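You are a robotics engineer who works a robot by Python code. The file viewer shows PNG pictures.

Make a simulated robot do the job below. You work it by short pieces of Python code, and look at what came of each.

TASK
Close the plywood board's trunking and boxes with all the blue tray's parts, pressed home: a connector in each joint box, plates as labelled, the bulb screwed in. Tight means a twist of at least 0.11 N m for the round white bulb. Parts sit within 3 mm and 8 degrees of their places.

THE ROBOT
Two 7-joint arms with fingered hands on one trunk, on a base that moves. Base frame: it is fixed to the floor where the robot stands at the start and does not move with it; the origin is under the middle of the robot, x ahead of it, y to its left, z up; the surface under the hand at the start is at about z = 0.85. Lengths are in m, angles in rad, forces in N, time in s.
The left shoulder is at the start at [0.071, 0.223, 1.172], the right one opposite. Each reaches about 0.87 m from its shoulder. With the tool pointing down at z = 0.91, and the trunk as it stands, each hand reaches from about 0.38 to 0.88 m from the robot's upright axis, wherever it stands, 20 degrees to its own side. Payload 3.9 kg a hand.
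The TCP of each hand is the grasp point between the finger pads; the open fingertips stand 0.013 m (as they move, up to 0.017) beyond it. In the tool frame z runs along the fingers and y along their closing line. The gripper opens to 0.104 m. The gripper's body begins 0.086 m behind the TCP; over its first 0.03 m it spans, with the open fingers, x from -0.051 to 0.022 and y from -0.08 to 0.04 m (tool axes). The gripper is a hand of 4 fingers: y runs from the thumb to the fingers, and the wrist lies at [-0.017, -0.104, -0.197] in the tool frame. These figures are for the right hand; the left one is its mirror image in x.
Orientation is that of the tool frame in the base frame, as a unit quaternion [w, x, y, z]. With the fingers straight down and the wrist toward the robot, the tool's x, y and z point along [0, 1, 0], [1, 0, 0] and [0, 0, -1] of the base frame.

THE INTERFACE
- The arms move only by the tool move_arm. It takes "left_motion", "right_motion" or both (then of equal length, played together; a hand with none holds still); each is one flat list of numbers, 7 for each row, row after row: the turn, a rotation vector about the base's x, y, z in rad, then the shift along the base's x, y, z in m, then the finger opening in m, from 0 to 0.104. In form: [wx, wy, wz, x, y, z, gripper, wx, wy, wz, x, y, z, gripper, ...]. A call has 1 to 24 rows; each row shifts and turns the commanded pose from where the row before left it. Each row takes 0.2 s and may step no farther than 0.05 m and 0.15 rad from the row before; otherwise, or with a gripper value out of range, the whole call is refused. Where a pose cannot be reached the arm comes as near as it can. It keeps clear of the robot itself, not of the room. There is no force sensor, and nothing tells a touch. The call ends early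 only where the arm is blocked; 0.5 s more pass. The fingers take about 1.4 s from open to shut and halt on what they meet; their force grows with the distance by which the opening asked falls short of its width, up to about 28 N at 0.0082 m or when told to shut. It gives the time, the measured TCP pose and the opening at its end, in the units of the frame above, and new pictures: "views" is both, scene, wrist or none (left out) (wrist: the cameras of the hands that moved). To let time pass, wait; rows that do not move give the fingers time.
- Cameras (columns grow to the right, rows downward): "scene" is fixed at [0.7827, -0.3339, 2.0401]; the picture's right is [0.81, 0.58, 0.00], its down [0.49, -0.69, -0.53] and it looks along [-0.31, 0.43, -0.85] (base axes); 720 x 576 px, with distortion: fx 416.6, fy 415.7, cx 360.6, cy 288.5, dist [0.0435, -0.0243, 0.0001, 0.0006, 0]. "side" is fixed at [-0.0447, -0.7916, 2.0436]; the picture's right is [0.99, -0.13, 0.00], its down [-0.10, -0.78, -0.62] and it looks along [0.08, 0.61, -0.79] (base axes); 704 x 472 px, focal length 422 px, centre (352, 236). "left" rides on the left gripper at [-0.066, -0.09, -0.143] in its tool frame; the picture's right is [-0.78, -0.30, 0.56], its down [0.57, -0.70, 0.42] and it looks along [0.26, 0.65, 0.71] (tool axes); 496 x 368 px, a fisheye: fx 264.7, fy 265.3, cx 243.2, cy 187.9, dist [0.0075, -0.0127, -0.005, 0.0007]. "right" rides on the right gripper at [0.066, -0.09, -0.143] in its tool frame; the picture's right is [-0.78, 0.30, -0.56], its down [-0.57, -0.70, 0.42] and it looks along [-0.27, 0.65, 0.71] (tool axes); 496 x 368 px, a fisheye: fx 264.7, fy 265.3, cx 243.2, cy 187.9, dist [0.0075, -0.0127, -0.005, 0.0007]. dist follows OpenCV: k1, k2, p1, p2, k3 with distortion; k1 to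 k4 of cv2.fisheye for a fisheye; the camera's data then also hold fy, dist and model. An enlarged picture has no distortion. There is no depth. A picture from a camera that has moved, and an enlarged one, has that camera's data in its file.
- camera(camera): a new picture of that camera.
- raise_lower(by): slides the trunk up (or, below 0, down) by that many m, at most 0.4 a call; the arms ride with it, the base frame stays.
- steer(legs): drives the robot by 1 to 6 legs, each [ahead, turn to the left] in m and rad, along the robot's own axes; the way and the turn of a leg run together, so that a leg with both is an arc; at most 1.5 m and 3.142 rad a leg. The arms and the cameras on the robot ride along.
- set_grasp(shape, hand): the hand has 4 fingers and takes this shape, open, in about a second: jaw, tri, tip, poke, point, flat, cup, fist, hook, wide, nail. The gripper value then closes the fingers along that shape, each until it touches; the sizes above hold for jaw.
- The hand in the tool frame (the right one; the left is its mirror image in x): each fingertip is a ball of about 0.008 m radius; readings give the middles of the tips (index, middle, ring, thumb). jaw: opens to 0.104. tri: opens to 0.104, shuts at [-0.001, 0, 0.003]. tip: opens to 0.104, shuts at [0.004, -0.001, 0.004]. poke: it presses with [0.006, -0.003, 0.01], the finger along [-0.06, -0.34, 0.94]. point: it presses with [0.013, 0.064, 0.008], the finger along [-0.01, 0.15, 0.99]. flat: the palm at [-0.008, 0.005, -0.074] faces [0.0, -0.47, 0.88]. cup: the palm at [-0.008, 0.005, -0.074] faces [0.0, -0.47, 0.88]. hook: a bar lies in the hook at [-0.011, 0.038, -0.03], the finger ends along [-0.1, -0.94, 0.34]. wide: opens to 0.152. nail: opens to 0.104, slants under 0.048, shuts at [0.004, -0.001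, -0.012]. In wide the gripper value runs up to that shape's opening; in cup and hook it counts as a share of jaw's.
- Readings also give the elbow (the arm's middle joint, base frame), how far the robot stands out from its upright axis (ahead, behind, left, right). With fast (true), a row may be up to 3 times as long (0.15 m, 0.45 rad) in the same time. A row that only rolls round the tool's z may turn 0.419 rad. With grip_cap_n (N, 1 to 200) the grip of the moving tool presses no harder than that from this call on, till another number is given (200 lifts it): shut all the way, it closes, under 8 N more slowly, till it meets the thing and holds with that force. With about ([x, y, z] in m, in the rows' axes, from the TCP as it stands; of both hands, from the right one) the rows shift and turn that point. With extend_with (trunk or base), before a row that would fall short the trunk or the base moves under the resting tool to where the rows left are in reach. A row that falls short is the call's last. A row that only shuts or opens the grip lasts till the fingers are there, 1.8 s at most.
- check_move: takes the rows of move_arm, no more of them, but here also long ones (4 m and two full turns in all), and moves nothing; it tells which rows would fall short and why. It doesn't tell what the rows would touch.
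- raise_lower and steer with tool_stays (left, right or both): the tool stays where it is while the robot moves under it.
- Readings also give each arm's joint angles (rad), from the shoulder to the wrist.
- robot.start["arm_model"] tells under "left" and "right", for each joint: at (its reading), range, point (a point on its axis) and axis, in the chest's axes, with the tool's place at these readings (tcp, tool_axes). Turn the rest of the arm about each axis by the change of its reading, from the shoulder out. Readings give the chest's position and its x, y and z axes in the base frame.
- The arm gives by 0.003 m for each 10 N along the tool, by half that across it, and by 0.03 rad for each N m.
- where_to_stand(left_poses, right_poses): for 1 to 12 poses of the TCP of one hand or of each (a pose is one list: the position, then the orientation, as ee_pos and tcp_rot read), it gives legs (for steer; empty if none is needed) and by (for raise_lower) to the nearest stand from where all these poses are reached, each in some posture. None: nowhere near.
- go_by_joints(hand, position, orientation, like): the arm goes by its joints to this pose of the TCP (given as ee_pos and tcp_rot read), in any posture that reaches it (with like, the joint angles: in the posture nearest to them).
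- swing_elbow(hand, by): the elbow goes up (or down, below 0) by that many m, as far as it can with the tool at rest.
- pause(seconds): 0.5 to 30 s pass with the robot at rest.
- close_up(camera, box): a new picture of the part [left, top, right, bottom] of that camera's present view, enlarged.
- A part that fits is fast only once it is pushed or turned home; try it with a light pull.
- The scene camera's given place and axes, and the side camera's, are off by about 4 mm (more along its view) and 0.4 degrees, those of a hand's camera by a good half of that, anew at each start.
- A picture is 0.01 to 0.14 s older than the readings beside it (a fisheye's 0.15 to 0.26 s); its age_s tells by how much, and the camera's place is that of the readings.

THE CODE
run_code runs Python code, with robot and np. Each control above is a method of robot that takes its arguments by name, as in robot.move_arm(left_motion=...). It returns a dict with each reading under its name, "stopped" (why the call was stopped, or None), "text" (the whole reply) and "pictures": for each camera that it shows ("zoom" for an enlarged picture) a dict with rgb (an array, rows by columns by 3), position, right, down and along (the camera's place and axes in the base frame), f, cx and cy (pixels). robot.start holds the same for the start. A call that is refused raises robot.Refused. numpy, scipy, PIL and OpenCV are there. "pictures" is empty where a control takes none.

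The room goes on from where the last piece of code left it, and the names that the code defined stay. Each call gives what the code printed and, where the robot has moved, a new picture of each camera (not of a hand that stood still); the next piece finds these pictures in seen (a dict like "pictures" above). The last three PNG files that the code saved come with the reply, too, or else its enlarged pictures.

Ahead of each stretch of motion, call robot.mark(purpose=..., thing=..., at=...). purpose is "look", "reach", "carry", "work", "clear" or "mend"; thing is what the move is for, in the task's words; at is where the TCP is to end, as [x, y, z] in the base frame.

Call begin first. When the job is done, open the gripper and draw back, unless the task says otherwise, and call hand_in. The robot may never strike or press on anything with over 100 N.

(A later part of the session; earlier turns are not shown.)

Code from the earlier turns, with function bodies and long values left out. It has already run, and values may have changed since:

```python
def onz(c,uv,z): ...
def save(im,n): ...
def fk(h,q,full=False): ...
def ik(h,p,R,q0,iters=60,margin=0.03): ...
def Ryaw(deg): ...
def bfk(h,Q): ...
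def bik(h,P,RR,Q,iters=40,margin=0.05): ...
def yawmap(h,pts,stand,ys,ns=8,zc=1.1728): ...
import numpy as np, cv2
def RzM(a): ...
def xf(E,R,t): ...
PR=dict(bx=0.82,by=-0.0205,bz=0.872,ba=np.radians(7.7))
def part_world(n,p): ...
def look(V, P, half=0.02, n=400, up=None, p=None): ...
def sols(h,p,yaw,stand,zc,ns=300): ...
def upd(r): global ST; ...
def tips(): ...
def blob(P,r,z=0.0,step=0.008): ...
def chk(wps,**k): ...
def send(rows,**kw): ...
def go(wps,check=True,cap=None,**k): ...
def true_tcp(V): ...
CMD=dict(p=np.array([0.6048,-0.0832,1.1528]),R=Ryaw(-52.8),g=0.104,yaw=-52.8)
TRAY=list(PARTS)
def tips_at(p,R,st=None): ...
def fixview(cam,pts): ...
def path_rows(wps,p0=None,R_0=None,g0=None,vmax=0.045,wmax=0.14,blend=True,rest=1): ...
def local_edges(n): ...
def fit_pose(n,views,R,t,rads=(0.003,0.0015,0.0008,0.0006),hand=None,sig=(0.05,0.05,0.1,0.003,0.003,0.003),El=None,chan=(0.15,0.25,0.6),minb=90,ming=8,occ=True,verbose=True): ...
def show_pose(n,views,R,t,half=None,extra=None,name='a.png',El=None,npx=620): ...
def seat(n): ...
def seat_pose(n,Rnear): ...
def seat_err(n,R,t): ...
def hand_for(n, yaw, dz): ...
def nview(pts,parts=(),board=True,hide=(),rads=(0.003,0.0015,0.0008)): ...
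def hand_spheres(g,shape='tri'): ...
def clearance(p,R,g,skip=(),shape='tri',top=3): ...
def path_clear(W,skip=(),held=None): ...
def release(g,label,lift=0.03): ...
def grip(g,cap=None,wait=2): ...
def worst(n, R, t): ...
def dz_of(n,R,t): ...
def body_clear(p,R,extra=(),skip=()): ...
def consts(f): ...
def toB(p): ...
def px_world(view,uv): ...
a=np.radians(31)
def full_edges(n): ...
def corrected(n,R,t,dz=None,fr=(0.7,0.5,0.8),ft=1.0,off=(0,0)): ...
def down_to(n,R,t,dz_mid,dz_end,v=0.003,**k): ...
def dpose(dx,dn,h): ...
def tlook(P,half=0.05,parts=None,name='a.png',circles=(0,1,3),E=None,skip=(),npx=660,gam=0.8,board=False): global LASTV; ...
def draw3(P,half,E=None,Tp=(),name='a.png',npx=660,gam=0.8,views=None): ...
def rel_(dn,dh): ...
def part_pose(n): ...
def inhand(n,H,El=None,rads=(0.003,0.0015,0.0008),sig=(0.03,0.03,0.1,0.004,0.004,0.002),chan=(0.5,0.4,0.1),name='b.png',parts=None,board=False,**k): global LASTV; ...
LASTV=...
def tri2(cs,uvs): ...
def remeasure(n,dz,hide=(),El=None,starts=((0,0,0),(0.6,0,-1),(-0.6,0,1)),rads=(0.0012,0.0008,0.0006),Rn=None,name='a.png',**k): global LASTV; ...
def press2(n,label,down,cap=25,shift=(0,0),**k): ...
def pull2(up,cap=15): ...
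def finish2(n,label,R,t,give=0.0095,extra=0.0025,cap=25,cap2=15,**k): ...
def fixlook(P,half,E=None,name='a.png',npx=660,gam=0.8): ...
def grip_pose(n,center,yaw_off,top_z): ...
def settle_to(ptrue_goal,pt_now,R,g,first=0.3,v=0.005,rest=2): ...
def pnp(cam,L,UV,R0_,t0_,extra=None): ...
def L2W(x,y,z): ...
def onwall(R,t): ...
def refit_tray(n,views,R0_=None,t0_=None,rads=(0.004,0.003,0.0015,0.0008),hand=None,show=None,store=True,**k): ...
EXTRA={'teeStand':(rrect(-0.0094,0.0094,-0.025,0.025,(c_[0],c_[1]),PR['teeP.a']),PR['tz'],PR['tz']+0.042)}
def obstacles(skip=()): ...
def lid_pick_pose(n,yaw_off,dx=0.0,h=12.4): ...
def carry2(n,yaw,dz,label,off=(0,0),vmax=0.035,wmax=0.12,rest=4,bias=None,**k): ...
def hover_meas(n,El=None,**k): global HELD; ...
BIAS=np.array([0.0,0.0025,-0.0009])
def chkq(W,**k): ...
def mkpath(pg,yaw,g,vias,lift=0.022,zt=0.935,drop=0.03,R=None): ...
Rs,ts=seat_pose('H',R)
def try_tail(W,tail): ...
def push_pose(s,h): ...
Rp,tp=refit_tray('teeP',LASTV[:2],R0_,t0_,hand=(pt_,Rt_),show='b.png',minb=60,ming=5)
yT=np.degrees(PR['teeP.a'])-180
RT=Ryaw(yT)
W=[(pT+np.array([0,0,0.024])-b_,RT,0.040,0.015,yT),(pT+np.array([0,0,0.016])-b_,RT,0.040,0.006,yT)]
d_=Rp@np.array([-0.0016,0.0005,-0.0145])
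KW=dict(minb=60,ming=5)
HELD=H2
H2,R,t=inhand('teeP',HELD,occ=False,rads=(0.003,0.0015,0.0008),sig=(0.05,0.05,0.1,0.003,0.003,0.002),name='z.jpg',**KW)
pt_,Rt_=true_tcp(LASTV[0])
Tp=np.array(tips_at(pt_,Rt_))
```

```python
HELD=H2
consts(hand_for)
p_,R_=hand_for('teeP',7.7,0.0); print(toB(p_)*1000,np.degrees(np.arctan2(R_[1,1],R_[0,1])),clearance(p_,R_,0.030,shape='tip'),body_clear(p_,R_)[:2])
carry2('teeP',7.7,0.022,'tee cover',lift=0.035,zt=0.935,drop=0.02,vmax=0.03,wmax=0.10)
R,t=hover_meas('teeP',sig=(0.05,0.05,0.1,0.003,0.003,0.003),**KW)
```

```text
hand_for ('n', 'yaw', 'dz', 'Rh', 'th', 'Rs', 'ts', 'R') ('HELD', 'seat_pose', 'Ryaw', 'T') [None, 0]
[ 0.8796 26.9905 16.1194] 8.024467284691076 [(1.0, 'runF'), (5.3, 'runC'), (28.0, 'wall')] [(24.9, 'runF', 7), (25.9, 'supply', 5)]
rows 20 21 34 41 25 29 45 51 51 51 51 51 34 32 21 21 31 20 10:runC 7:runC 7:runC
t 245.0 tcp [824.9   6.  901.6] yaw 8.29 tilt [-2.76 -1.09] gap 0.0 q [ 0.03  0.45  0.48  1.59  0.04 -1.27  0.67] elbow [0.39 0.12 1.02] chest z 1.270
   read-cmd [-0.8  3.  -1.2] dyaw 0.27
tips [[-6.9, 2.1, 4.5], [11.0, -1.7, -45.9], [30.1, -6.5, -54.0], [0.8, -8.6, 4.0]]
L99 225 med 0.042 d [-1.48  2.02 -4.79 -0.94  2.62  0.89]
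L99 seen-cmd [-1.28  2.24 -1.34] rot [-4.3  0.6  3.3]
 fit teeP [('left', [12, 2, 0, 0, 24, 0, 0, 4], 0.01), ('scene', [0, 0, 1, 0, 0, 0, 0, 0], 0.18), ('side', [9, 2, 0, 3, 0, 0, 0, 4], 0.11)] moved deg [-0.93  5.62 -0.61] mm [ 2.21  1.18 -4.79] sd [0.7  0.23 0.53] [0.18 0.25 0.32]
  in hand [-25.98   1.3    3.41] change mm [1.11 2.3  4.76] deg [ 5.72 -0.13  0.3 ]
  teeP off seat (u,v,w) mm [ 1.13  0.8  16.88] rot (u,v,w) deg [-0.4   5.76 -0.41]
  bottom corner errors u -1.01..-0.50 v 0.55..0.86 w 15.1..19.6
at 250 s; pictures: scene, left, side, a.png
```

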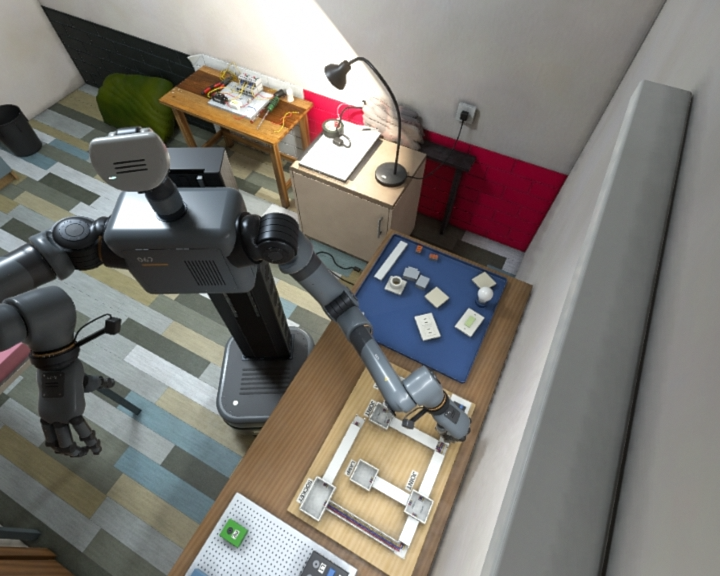

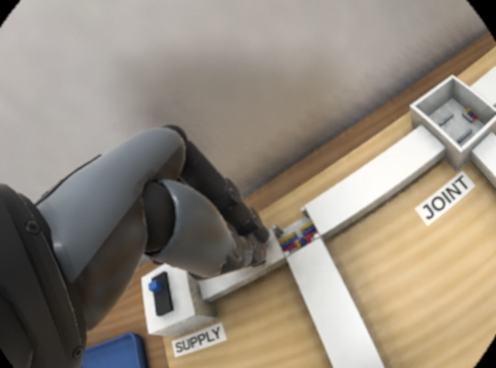

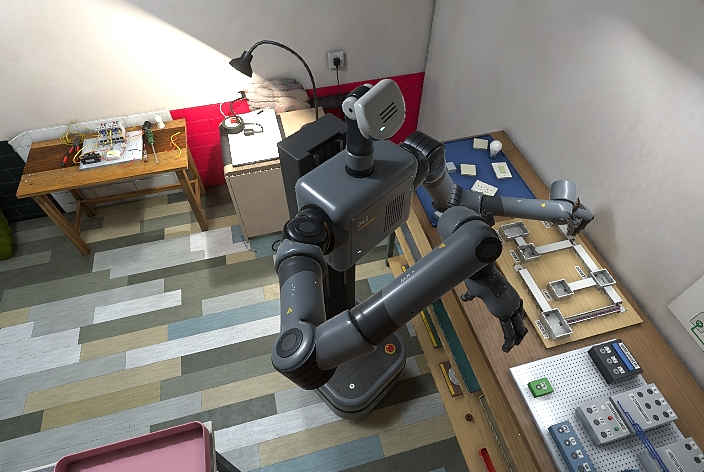

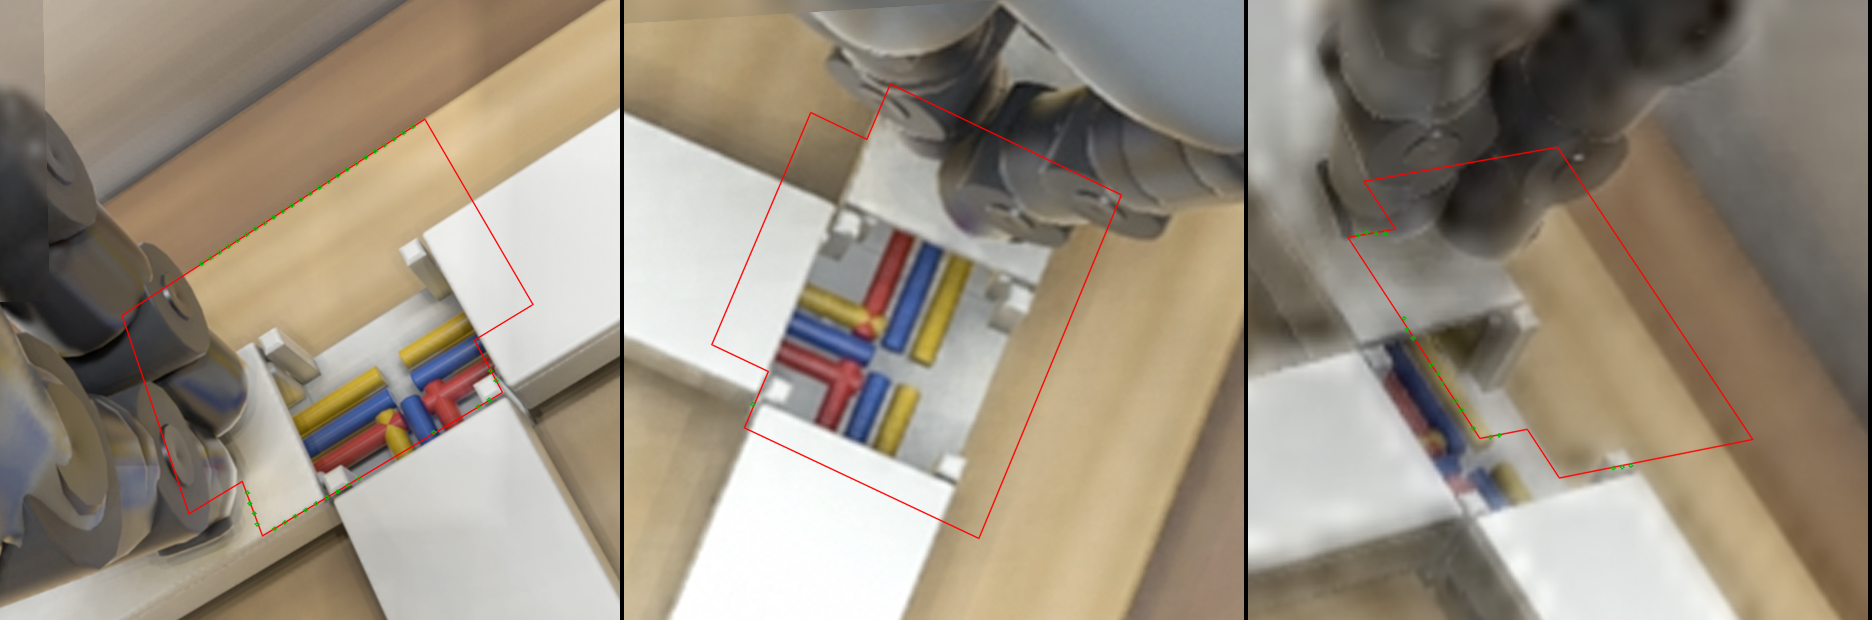

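```python
import inspect
E=np.concatenate([part_world(n) for n in ('lampP','capP')]) if False else None
Vs=fixlook(np.array([0.46,0.42,0.865]),0.09,None,name='a.png')
Vs2=fixlook(np.array([0.46,0.43,0.865]),0.04,None,name='b.png')
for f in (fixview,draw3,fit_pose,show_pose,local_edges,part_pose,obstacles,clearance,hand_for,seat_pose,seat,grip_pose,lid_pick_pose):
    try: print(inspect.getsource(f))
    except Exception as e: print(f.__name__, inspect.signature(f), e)
```

```text
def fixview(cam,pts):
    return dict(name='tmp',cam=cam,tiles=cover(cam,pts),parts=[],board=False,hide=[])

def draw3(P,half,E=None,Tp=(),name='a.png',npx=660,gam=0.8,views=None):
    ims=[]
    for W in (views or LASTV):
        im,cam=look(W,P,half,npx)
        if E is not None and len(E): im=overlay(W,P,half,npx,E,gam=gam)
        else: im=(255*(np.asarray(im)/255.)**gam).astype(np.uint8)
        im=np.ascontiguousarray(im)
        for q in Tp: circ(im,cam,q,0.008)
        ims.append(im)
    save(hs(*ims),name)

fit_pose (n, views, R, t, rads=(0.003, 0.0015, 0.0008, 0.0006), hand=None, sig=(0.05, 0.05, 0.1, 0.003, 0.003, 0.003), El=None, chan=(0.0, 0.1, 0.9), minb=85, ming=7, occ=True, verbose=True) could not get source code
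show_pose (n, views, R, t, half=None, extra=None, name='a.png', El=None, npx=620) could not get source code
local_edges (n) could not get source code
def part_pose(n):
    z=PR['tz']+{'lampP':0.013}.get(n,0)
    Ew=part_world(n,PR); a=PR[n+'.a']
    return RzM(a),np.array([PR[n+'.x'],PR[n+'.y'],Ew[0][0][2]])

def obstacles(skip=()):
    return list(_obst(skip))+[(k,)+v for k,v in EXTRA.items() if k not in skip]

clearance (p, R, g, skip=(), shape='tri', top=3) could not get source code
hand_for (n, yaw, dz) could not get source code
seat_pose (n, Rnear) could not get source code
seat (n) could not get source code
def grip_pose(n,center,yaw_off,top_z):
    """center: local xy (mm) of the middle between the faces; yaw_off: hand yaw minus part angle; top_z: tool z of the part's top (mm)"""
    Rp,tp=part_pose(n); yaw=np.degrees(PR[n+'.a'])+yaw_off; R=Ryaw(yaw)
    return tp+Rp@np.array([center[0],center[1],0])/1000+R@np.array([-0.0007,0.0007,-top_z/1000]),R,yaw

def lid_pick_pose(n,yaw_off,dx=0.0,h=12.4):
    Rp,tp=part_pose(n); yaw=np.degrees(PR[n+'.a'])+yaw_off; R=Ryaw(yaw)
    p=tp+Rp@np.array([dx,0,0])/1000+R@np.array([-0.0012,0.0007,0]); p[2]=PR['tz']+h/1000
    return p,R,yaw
at 253 s; pictures: a.png, b.png
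```

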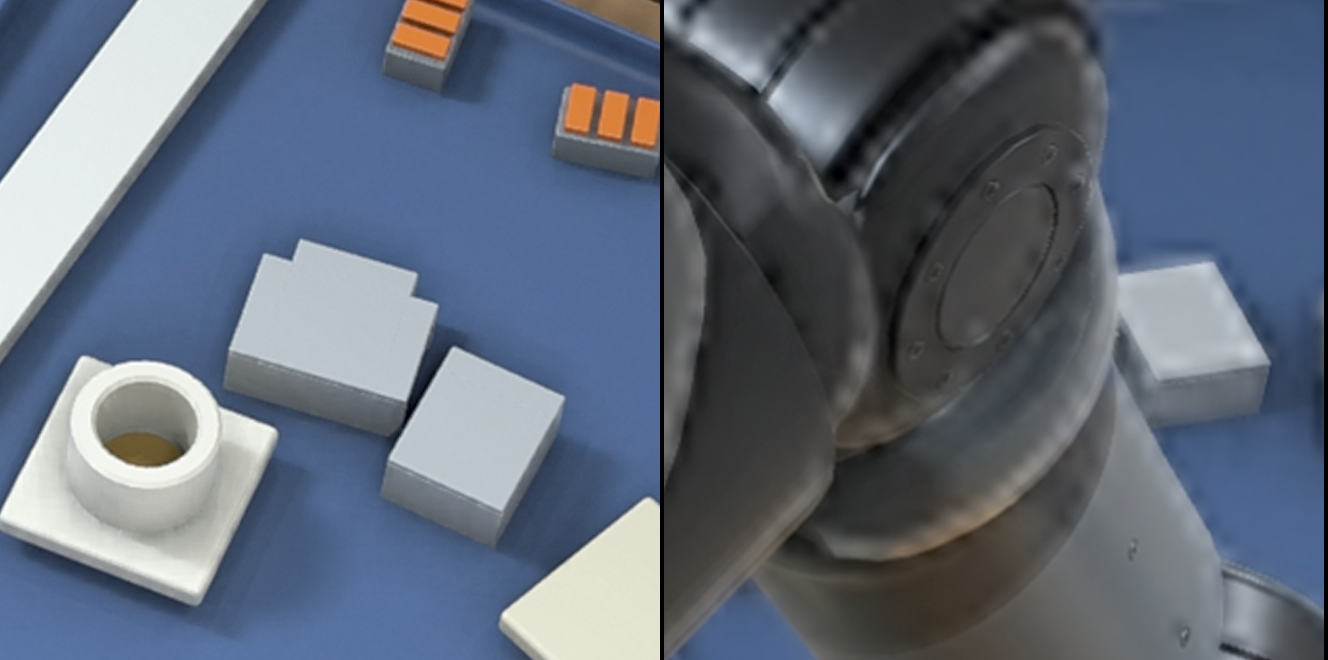

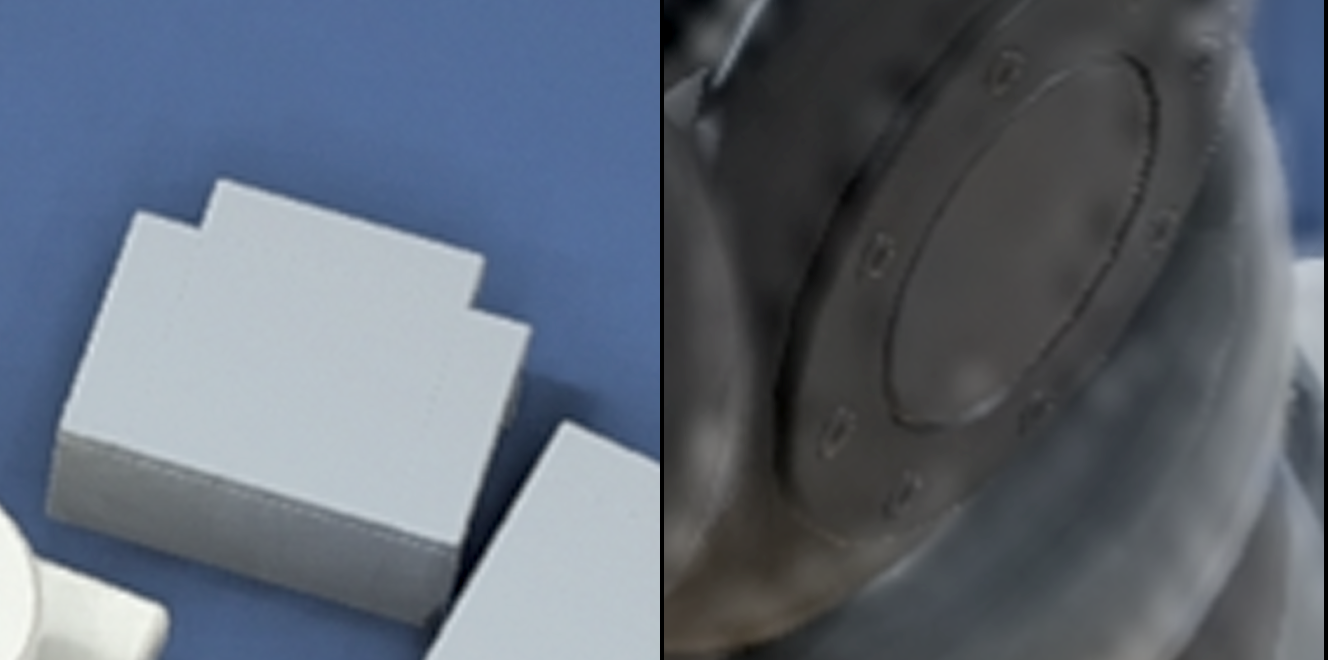

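```python
print(TRAY, EXTRA.keys(), [k for k in PR if k.startswith('teeP')])
V=Vs[0]
im,cam=look(V,np.array([0.46,0.43,0.865]),0.04,660)
print(cam.keys() if hasattr(cam,'keys') else type(cam))
im2,cam2=look(Vs2[0],np.array([0.46,0.43,0.865]),0.04,660)
zt=PR['tz']+0.0188
UV=[(57,429),(458,546),(530,327),(469,307),(485,256),(218,179),(201,231),(137,211)]
W=np.array([onz(cam2,u,v,zt) for u,v in UV]); print(np.round(W*1000,1))
L=np.array([(-16.9,25),(-16.9,-25),(16.9,-25),(16.9,-16.9),(25,-16.9),(25,16.9),(16.9,16.9),(16.9,25)])/1000
A=W[:,:2]-W[:,:2].mean(0); B=L-L.mean(0)
a=np.arctan2((B[:,0]*A[:,1]-B[:,1]*A[:,0]).sum(),(A*B).sum()); t=W[:,:2].mean(0)-RzM(a)[:2,:2]@L.mean(0)
print(np.degrees(a),t*1000, np.round((W[:,:2]-(L@RzM(a)[:2,:2].T+t))*1000,1))
```

```text
['A', 'jl1', 'jl2', 'lampP', 'swP', 'soP', 'capP', 'elbowP', 'c1', 'c2'] dict_keys([]) ['teeP.x', 'teeP.y', 'teeP.a']
dict_keys(['position', 'right', 'down', 'along', 'f', 'cx', 'cy', 'rgb'])
Traceback (most recent call last):
  File "code155", line 8, in <module>
    W=np.array([onz(cam2,u,v,zt) for u,v in UV]); print(np.round(W*1000,1))
                ~~~^^^^^^^^^^^^^
TypeError: onz() takes 3 positional arguments but 4 were given
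at 253 s; pictures: none, as the robot has not moved
```

```python
W=np.array([onz(cam2,(u,v),zt) for u,v in UV]); print(np.round(W*1000,1))
L=np.array([(-16.9,25),(-16.9,-25),(16.9,-25),(16.9,-16.9),(25,-16.9),(25,16.9),(16.9,16.9),(16.9,25)])/1000
A=W[:,:2]-W[:,:2].mean(0); B=L-L.mean(0)
a=np.arctan2((B[:,0]*A[:,1]-B[:,1]*A[:,0]).sum(),(A*B).sum()); t=W[:,:2].mean(0)-RzM(a)[:2,:2]@L.mean(0)
print(np.degrees(a),t*1000, np.round((W[:,:2]-(L@RzM(a)[:2,:2].T+t))*1000,1))
PR['teeP.x'],PR['teeP.y'],PR['teeP.a']=t[0],t[1],a
TRAY.append('teeP')
KW=dict(minb=60,ming=5)
for n in ('teeP','capP','lampP'):
    print(n,np.round([PR[n+'.x']*1000,PR[n+'.y']*1000,np.degrees(PR[n+'.a'])],1))
    refit_tray(n,[Vs[0]],show={'teeP':'a.png','capP':'b.png','lampP':'c.png'}[n],store=False,**KW)
```

```text
[[443.2 393.3 872.9]
 [491.1 407.3 872.9]
 [481.6 439.6 872.9]
 [474.1 437.7 872.9]
 [471.7 445.3 872.9]
 [439.3 435.8 872.9]
 [441.8 428.  872.9]
 [433.9 425.9 872.9]]
106.21157148798906 [462.5246 416.5473] [[-0.  -0.1]
 [-0.1 -0. ]
 [-0.2 -0.2]
 [ 0.   0.2]
 [-0.   0. ]
 [ 0.  -0.1]
 [ 0.2 -0.1]
 [ 0.1  0.1]]
teeP [462.5 416.5 106.2]
 fit teeP [('scene', [21, 4, 4, 21, 32, 21, 4, 4], 0.03)] moved deg [ 0.    0.   -0.06] mm [-0.06  0.02 -0.  ] sd [0.06 0.06 0.22] [0.07 0.1  0.1 ]
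  teeP at [462.5 416.6] 106.1 deg
capP [511.6 407.3  96.4]
 fit capP [('scene', [21, 27, 21, 27], 0.02)] moved deg [0.   0.   0.11] mm [-0.08  0.01  0.  ] sd [0.06 0.06 0.27] [0.07 0.11 0.1 ]
  capP at [511.5 407.3] 96.5 deg
lampP [444.6 356.4  99.6]
 fit lampP [('scene', [9, 34, 0, 34], 0.33)] moved deg [-0.    0.01  1.92] mm [-2.02 -0.43  0.01] sd [0.06 0.06 0.28] [0.09 0.22 0.1 ]
  lampP at [442.6 355.9] 101.5 deg
at 253 s; pictures: a.png, b.png, c.png
```

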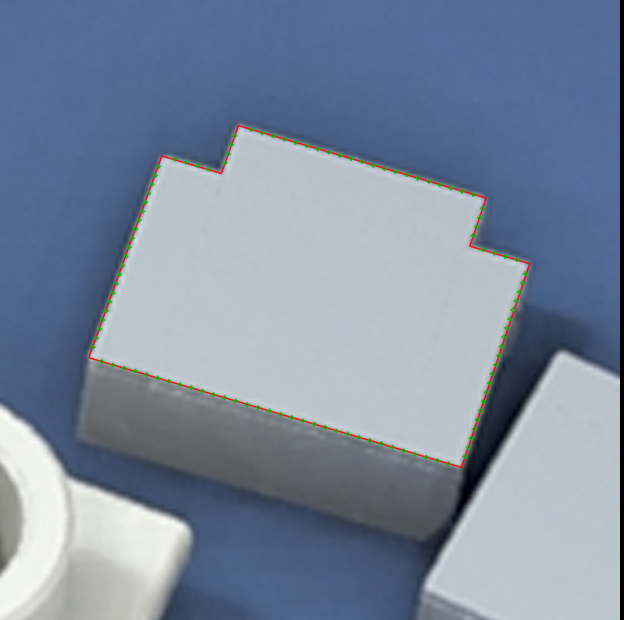

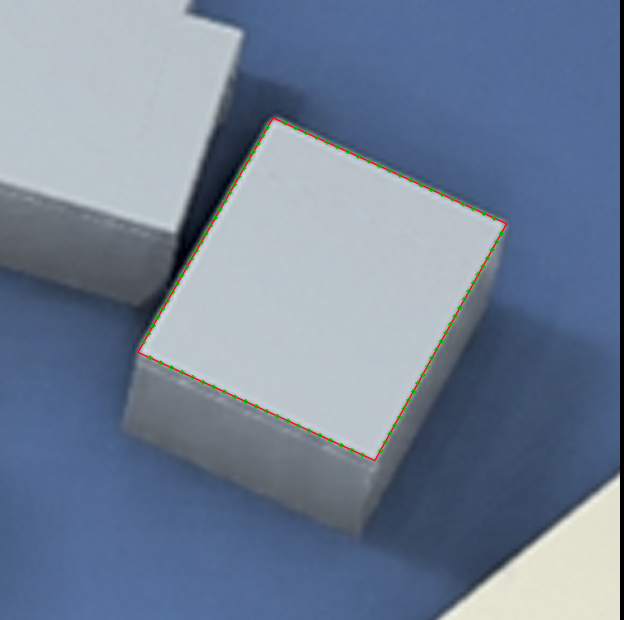

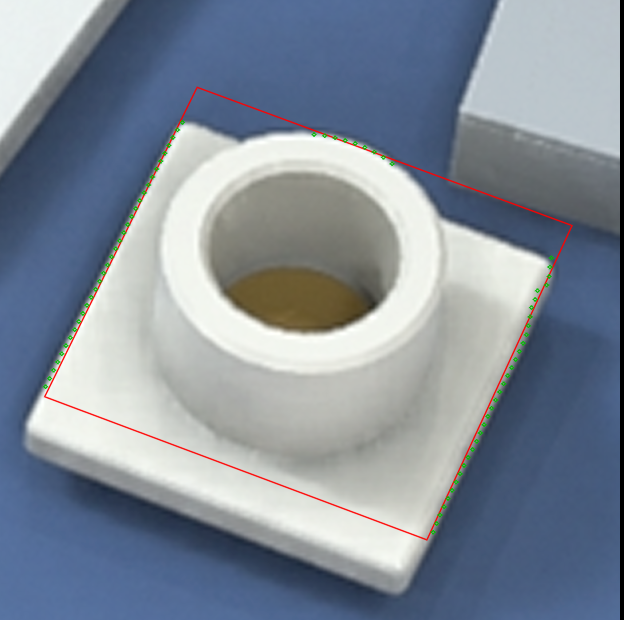

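```python
refit_tray('teeP',[Vs[0]],**KW); refit_tray('capP',[Vs[0]],**KW)
V=fixview('scene',blob(np.array([0.445,0.35,0.867]),0.05))
R0,t0=part_pose('lampP'); t0=t0+np.array([0,-0.009,0]); R0=RzM(np.radians(101.5))
refit_tray('lampP',[V],R0,t0,show='a.png',**KW)
print([ (k,np.round(v,4)) for k,v in PR.items() if k[:2] in('c1','c2')])
try: print(np.round(np.array(local_edges('c1'))*1000,1).tolist())
except Exception as e: print(e)
Vc=fixlook(np.array([0.46,0.525,0.865]),0.05,None,name='b.png')
```

```text
fit teeP [('scene', [21, 4, 4, 21, 32, 21, 4, 4], 0.03)] moved deg [ 0.    0.   -0.06] mm [-0.06  0.02 -0.  ] sd [0.06 0.06 0.22] [0.07 0.1  0.1 ]
  teeP at [462.5 416.6] 106.1 deg
 fit capP [('scene', [21, 27, 21, 27], 0.02)] moved deg [0.   0.   0.11] mm [-0.08  0.01  0.  ] sd [0.06 0.06 0.27] [0.07 0.11 0.1 ]
  capP at [511.5 407.3] 96.5 deg
 fit lampP [('scene', [18, 37, 37, 26], 0.06)] moved deg [ 0.01  0.   -0.69] mm [-0.97  2.02  0.01] sd [0.06 0.06 0.16] [0.07 0.09 0.1 ]
  lampP at [443.7 349.4] 100.8 deg
[('c1.x', np.float64(0.4876)), ('c1.y', np.float64(0.5246)), ('c1.a', np.float64(0.4189)), ('c2.x', np.float64(0.4268)), ('c2.y', np.float64(0.5264)), ('c2.a', np.float64(1.8064))]
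[[[14.0, -8.5, 0.0], [14.0, 8.5, 0.0], [-1000.0, 0.0, 0.0]], [[14.0, 8.5, 0.0], [-14.0, 8.5, 0.0], [-0.0, -1000.0, 0.0]], [[-14.0, 8.5, 0.0], [-14.0, -8.5, 0.0], [1000.0, 0.0, 0.0]], [[-14.0, -8.5, 0.0], [14.0, -8.5, 0.0], [-0.0, 1000.0, 0.0]]]
at 257 s; pictures: a.png, b.png
```

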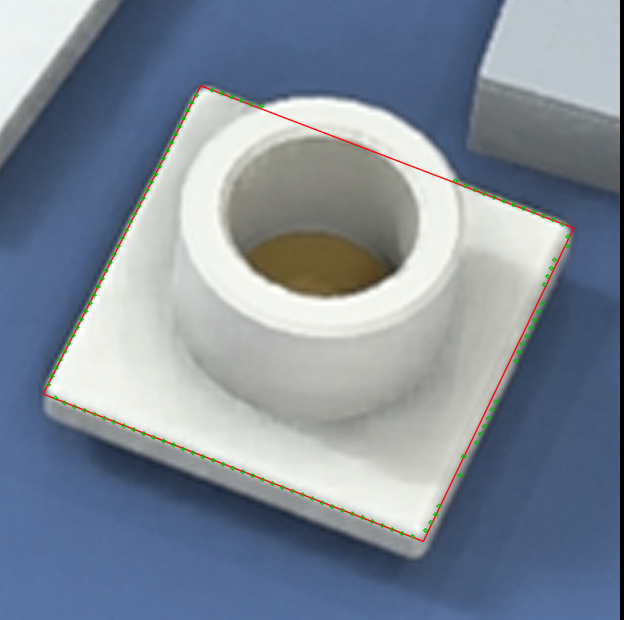

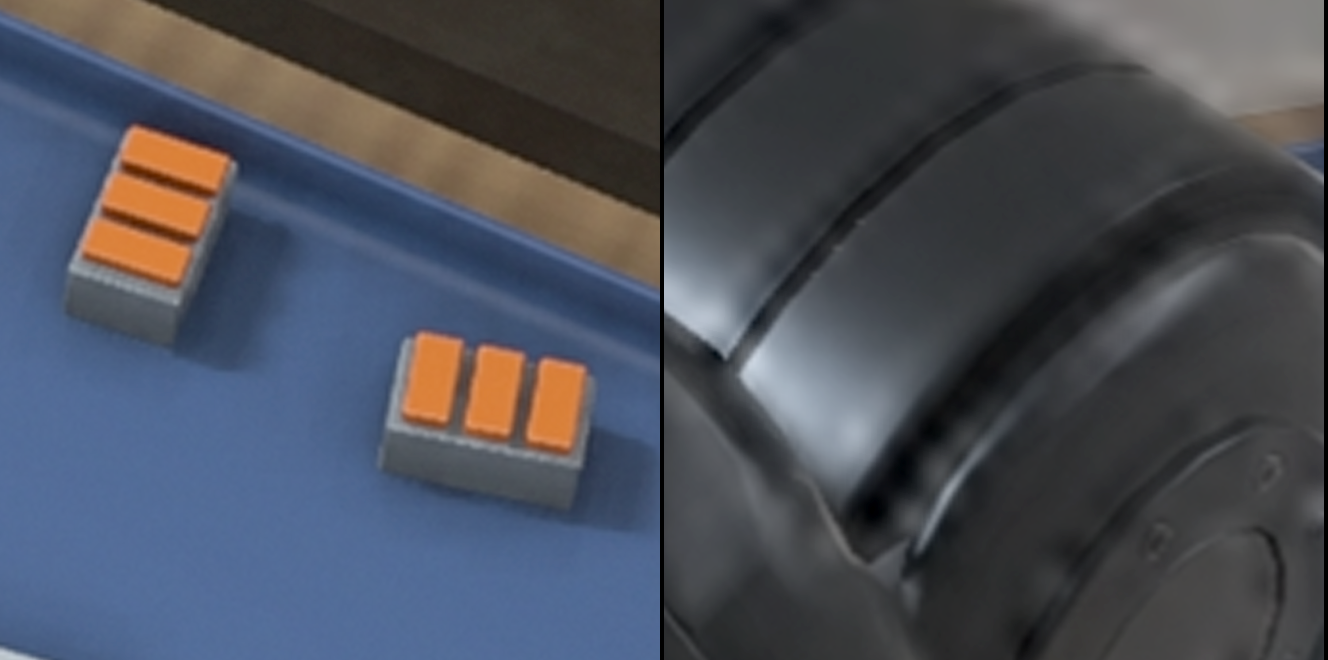

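```python
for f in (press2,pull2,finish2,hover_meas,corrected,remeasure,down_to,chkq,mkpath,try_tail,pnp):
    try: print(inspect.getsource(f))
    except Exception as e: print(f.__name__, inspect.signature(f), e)
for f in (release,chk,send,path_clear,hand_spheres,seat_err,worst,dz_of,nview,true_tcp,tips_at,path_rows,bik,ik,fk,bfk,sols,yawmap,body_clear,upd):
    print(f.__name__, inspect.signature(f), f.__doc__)
r=robot.camera(camera='scene'); 
from PIL import Image
Image.fromarray(r['pictures']['scene']['rgb']).resize((1440,1152),Image.LANCZOS).save('a.png')
print(CMD); 
```

```text
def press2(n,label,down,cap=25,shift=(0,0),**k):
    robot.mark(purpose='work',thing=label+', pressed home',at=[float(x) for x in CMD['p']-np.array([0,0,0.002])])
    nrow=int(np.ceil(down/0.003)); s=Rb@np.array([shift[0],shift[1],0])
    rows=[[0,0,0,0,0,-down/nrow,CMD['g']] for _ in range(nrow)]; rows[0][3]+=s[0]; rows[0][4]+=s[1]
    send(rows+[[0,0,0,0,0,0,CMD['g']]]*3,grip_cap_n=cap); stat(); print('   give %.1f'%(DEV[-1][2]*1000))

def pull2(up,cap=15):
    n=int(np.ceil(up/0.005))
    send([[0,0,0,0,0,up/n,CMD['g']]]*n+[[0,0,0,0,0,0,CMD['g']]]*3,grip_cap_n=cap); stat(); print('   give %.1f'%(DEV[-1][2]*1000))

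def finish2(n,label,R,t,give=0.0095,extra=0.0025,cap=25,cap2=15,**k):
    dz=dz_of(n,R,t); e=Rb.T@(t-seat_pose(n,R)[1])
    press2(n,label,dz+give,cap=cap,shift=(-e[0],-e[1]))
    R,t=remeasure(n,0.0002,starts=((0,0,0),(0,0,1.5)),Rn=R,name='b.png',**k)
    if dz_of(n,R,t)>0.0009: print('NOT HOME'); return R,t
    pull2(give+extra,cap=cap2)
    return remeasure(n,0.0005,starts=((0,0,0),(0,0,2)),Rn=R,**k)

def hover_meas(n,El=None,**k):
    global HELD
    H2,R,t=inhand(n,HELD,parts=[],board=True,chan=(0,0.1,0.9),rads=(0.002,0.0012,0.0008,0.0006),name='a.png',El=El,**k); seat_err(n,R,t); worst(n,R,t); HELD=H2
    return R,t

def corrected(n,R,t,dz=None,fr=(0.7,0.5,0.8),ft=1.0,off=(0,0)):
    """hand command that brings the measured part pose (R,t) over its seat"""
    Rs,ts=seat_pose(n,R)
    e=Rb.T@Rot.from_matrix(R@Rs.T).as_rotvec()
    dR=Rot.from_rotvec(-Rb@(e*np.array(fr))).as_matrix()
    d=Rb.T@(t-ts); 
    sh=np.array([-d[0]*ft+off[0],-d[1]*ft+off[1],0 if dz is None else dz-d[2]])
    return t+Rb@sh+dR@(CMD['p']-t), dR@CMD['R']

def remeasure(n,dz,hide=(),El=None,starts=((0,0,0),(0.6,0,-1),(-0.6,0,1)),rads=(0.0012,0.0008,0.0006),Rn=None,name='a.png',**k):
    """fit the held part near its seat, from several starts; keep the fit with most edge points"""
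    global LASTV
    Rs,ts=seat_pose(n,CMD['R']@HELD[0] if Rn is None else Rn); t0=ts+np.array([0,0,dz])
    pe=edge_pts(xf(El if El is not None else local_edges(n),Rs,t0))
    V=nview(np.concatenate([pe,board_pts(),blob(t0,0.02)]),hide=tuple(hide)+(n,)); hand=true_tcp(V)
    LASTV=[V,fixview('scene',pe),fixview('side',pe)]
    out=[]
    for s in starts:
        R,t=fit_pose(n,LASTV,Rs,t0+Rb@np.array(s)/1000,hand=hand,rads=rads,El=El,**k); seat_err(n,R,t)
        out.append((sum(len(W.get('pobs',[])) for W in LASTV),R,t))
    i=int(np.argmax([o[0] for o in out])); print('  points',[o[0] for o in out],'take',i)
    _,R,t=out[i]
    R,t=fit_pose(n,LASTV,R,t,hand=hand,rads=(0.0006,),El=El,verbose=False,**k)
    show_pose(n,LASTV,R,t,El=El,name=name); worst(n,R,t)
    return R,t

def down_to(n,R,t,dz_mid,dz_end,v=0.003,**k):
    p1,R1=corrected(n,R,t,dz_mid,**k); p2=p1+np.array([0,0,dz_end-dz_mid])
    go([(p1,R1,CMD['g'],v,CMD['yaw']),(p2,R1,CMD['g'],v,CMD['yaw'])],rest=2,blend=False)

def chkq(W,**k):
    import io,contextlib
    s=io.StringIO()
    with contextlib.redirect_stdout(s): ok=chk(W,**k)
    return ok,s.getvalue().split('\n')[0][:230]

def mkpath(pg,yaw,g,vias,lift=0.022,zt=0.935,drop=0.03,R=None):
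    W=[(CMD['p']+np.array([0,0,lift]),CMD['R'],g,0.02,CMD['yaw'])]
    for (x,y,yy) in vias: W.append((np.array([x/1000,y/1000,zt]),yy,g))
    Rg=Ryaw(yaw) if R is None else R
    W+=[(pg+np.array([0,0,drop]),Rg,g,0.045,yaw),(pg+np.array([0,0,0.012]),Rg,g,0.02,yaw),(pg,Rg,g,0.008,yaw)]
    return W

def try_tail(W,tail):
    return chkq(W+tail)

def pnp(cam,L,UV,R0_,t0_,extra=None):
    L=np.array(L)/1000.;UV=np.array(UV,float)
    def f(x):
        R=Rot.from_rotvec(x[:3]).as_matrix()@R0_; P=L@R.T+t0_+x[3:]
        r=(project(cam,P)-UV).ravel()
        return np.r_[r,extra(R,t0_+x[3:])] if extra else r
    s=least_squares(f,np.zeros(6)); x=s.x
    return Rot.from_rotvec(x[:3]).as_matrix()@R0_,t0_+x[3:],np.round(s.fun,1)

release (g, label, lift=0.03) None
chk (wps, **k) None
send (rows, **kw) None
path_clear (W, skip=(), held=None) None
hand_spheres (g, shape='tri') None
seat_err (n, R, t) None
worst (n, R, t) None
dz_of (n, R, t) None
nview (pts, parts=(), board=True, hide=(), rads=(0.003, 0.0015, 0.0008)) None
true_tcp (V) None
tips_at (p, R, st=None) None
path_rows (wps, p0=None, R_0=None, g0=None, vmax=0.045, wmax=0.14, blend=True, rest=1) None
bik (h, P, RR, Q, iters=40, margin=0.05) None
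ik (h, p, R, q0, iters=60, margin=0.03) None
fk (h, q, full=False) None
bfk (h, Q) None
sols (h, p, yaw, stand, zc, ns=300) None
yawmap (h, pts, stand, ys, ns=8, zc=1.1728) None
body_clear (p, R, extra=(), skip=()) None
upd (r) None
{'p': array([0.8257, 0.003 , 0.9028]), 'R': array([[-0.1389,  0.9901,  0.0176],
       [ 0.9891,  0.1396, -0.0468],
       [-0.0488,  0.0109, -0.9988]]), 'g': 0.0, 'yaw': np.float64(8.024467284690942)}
at 259 s; pictures: a.png
```

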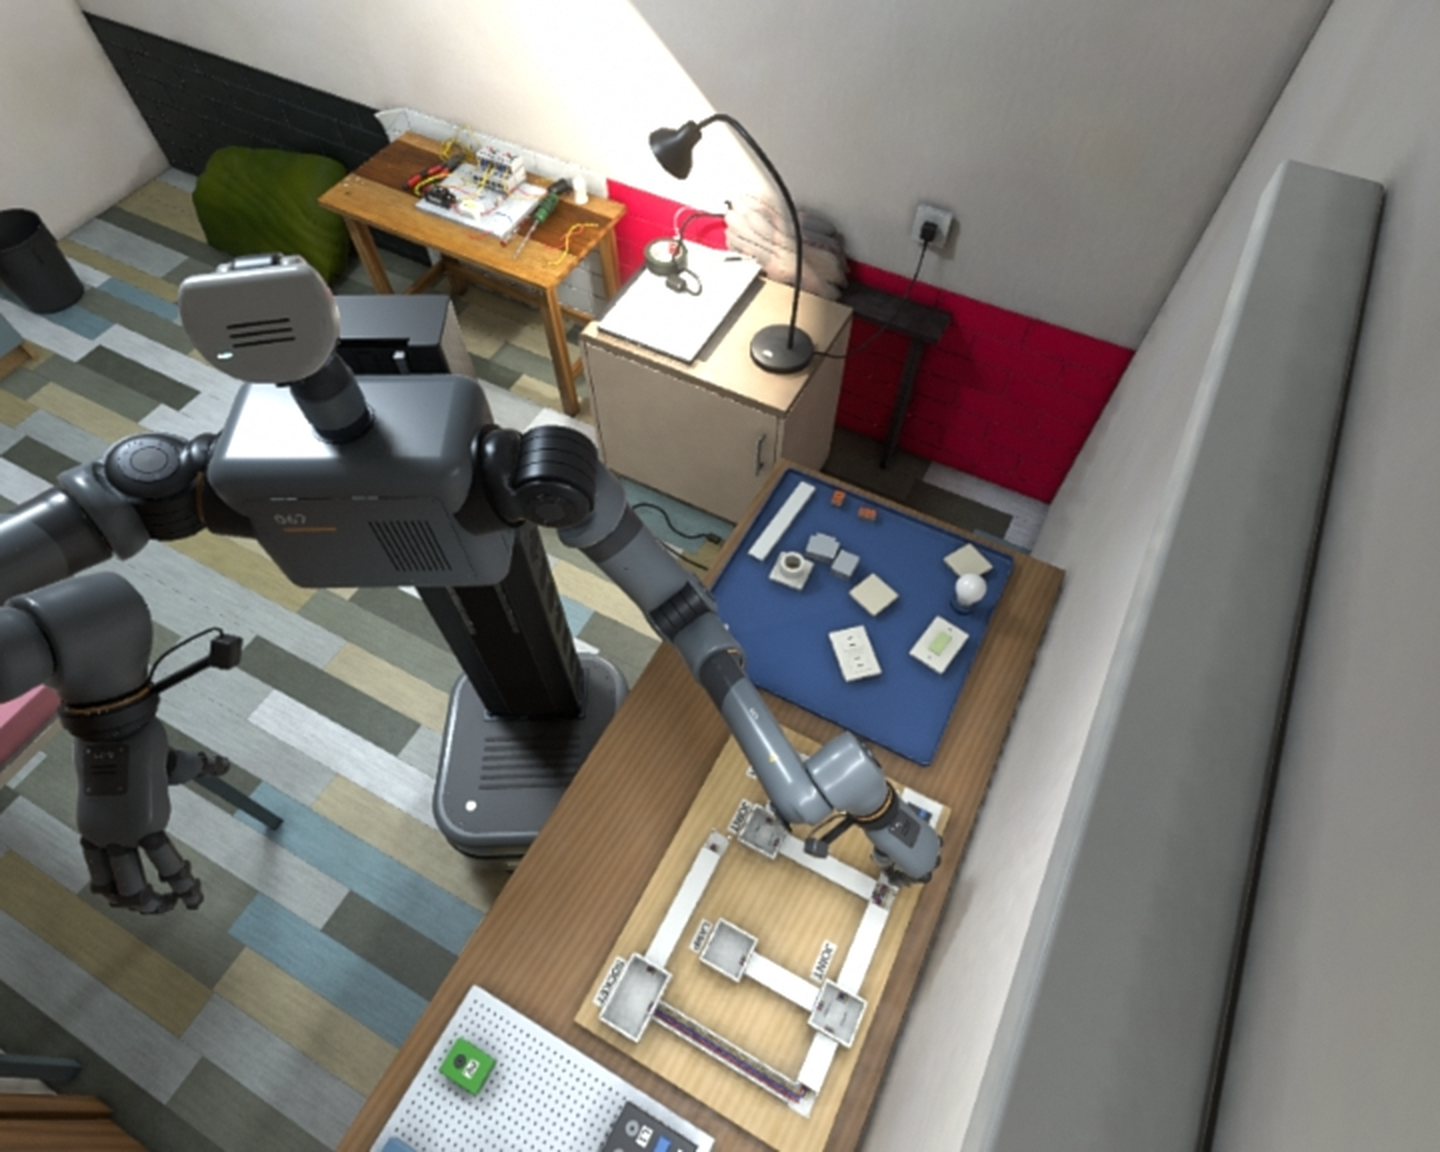

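```python
n='lampP'
pg,Rg,yg=grip_pose(n,(0,0),-135,13.3); print(pg,yg)
print(clearance(pg,Rg,0.056,skip=(n,)))
ph=pg+np.array([0,0,0.055])-BIAS
W=[(CMD['p']+np.array([-0.01,0.005,0.025]),CMD['R'],0.02,0.03,CMD['yaw']),(np.array([0.76,0.06,0.945]),0.0,0.05),(ph+np.array([0.03,-0.025,0.01]),Rg,0.1,0.045,yg),(ph,Rg,0.104,0.03,yg)]
print(chkq(W+[(pg,Rg,0.056,0.02,yg)]))
Rs,ts=seat_pose(n,RzM(PR[n+'.a'])); print(ts,np.degrees(np.arctan2(Rs[1,0],Rs[0,0])), toB(ts))
```

```text
[0.4428 0.349  0.8535] -34.19048615012473
[(5.3, 'A'), (27.6, 'teeP'), (48.5, 'capP')]
Traceback (most recent call last):
  File "code159", line 6, in <module>
    print(chkq(W+[(pg,Rg,0.056,0.02,yg)]))
          ~~~~^^^^^^^^^^^^^^^^^^^^^^^^^^^
  File "code138", line 4, in chkq
    with contextlib.redirect_stdout(s): ok=chk(W,**k)
                                           ~~~^^^^^^^
Refused: motion must be a list of 7 to 168 entries
at 259 s; pictures: none, as the robot has not moved
```

```python
import types,dis
def gl(co):
    s={i.argval for i in dis.get_instructions(co) if i.opname=='LOAD_GLOBAL'}
    for c in co.co_consts:
        if isinstance(c,types.CodeType): s|=gl(c)
    return s
use={}
for k_,v_ in list(globals().items()):
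    if isinstance(v_,types.FunctionType):
        for nm in gl(v_.__code__):
            if nm in globals() and not isinstance(globals()[nm],(types.FunctionType,types.ModuleType,type)): use.setdefault(nm,[]).append(k_)
print({k_:v_[:4] for k_,v_ in use.items()})
R0=np.array([[0,1,0],[1,0,0],[0,0,-1.]])
print(np.round(Ryaw(8.02),3))
```

```text
{'robot': ['zoom', 'cover', 'chk', 'send'], 'LOG': ['f', 'upd'], 'ARM': ['fk', 'ik', 'reach', 'bfk'], 'R0': ['Ryaw', 'path_rows'], 'rng': ['reach', 'yawmap', 'sols'], 'CS': ['setp'], 'PR': ['setp', 'addview', 'rect_view', 'measure'], 'MR': ['getd', 'lview', 'rebase', 'nview'], 'MP': ['getd', 'lview', 'rebase'], 'VIEWS': ['addview'], 'CD': ['rs'], 'prs': ['rs'], 'ZD': ['rs'], 'XX': ['rs'], 'LOOSE': ['prior_sig'], 'ST': ['tcp', 'trot', 'stat', 'tips'], 'CMD': ['path_rows', 'send', 'go', 'lview'], 'DEV': ['send', 'go', 'press', 'straight_down'], 'TRAY': ['tray_pts', 'pick', 'tlook', 'inhand'], 'LK': ['allfit'], 'DK': ['allfit'], 'BK': ['allfit'], 'HELD': ['hand_for', 'measure_held', 'check_seated', 'path_clear'], 'VN': ['nview'], 'DONE_TAGS': ['nview'], 'EXTRA': ['obstacles'], 'LASTV': ['meas2', 'look_part', 'pull', 'held_quick'], 'HIDE': ['look3'], 'Rb': ['look3', 'lean_pose', 'lid_lean', 'Ru'], 'BODY': ['body_clear'], 'BAR': ['bar'], 'Rv': ['bar'], 'B0': ['toB'], 'PINCH': ['pin_pose'], 'Rf': ['seeG'], 'C': ['seeG'], 'tf': ['seeG'], 'cD': ['dpose'], 'eD': ['dpose'], 'nD': ['dpose', 'rel_'], 'p0': ['rel_', 'L2W'], 'Rp': ['L2W'], 'BULB': ['_obst'], 'CLOSED': ['_obst'], 'WALLU': ['_obst'], 'BULB_IN_TRAY': ['_obst'], 'BIAS': ['carry2'], 'IDX': ['push_pose'], 'RT': ['push_pose'], 'ex': ['push_pose'], 'piv': ['push_pose']}
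[[-0.14  0.99  0.  ]
 [ 0.99  0.14  0.  ]
 [ 0.    0.   -1.  ]]
at 259 s; pictures: none, as the robot has not moved
```

```python
n='lampP'
pg,Rg,yg=grip_pose(n,(0,0),-135,13.3); print(pg,yg)
print(clearance(pg,Rg,0.056,skip=(n,)))
ph=pg+np.array([0,0,0.05])-BIAS
W=[(CMD['p']+np.array([-0.01,0.005,0.025]),CMD['R'],0.01,0.03,CMD['yaw']),(np.array([0.76,0.06,0.945]),0.0,0.03),(ph+np.array([0.03,-0.025,0.01]),Rg,0.1,0.045,yg),(ph,Rg,0.104,0.03,yg)]
print(chkq(W+[(pg,Rg,0.056,0.02,yg)]))
Rs,ts=seat_pose(n,RzM(PR[n+'.a'])); print(ts,np.degrees(np.arctan2(Rs[1,0],Rs[0,0])), toB(ts))
```

```text
[0.4439 0.3484 0.8801] -34.19048615012473
[(20.0, 'A'), (30.4, 'teeP'), (46.1, 'capP')]
(True, '')
[ 0.6995 -0.1953  0.8956] 97.69692133598755 [-0.1511 -0.1551  0.0318]
at 261 s; pictures: scene, side
```

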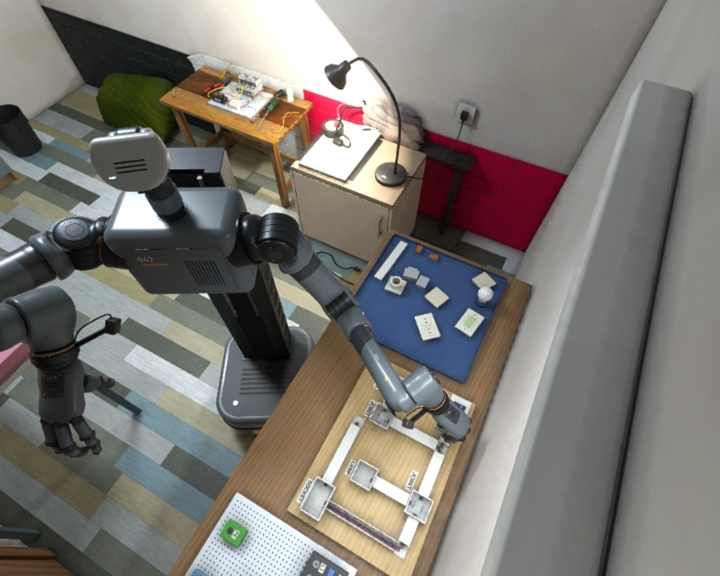

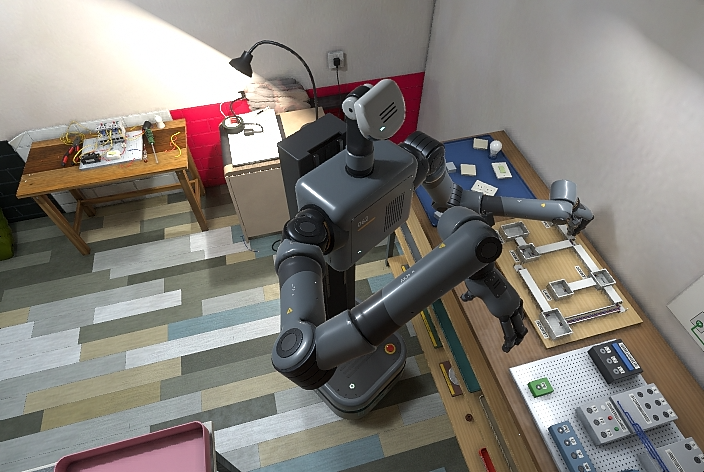

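```python
robot.mark(purpose='reach',thing='lamp plate',at=[float(x) for x in pg])
go(W,check=False,rest=0)
upd(robot.set_grasp(shape='tri',hand='left')); CMD['g']=0.104
p1=pg+np.array([0,0,0.012])-BIAS
go([(pg+np.array([0,0,0.03])-BIAS,Rg,0.07,0.012,yg),(p1,Rg,0.058,0.008,yg)],rest=4)
def holder_edges(R,t,r=0.02,h=0.023,N=24):
    a=np.linspace(0,2*np.pi,N+1); P=np.c_[r*np.cos(a),r*np.sin(a),np.full(N+1,h)]
    return [(R@P[i]+t,R@P[i+1]+t,np.zeros(3)) for i in range(N)]
Rp_,tp_=part_pose(n)
pt,Rt,Tp=tlook(tp_,0.055,E=list(xf(local_edges(n),Rp_,tp_))+holder_edges(Rp_,tp_))
print(np.round((pt-pg)*1000,1), np.round((Tp-tp_)@Rg*1000,1))
```

```text
t 264.1 tcp [441.9 347.5 928.9] yaw -34.21 tilt [-0.2  -0.11] gap 96.1 q [-1.16 -0.08  1.17  2.17  1.56 -1.25 -0.95] elbow [0.06 0.25 1.14] chest z 1.270
   read-cmd [-2.   1.6 -2.1] dyaw -0.01
t 267.4 tcp [442.1 348.8 891.8] yaw -34.05 tilt [-0.15  0.05] gap 57.9 q [-1.15 -0.07  1.08  2.1   1.52 -1.18 -1.  ] elbow [0.06 0.25 1.14] chest z 1.271
   read-cmd [-1.8  2.9 -1.2] dyaw 0.14
L100 119 med 0.076 d [-1.   -0.3  -3.27  0.58  3.3  -0.07]
L100 seen-cmd [-1.3   2.59 -1.67] rot [-1.5  0.7  3. ]
[-1.3  0.1 11.2] [[-11.1  35.5 -19.9]
 [  9.5  36.9 -20.4]
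 [ 28.8  -7.  -78.5]
 [ -1.6 -38.4 -21.6]]
at 267 s; pictures: scene, left, side, a.png
```

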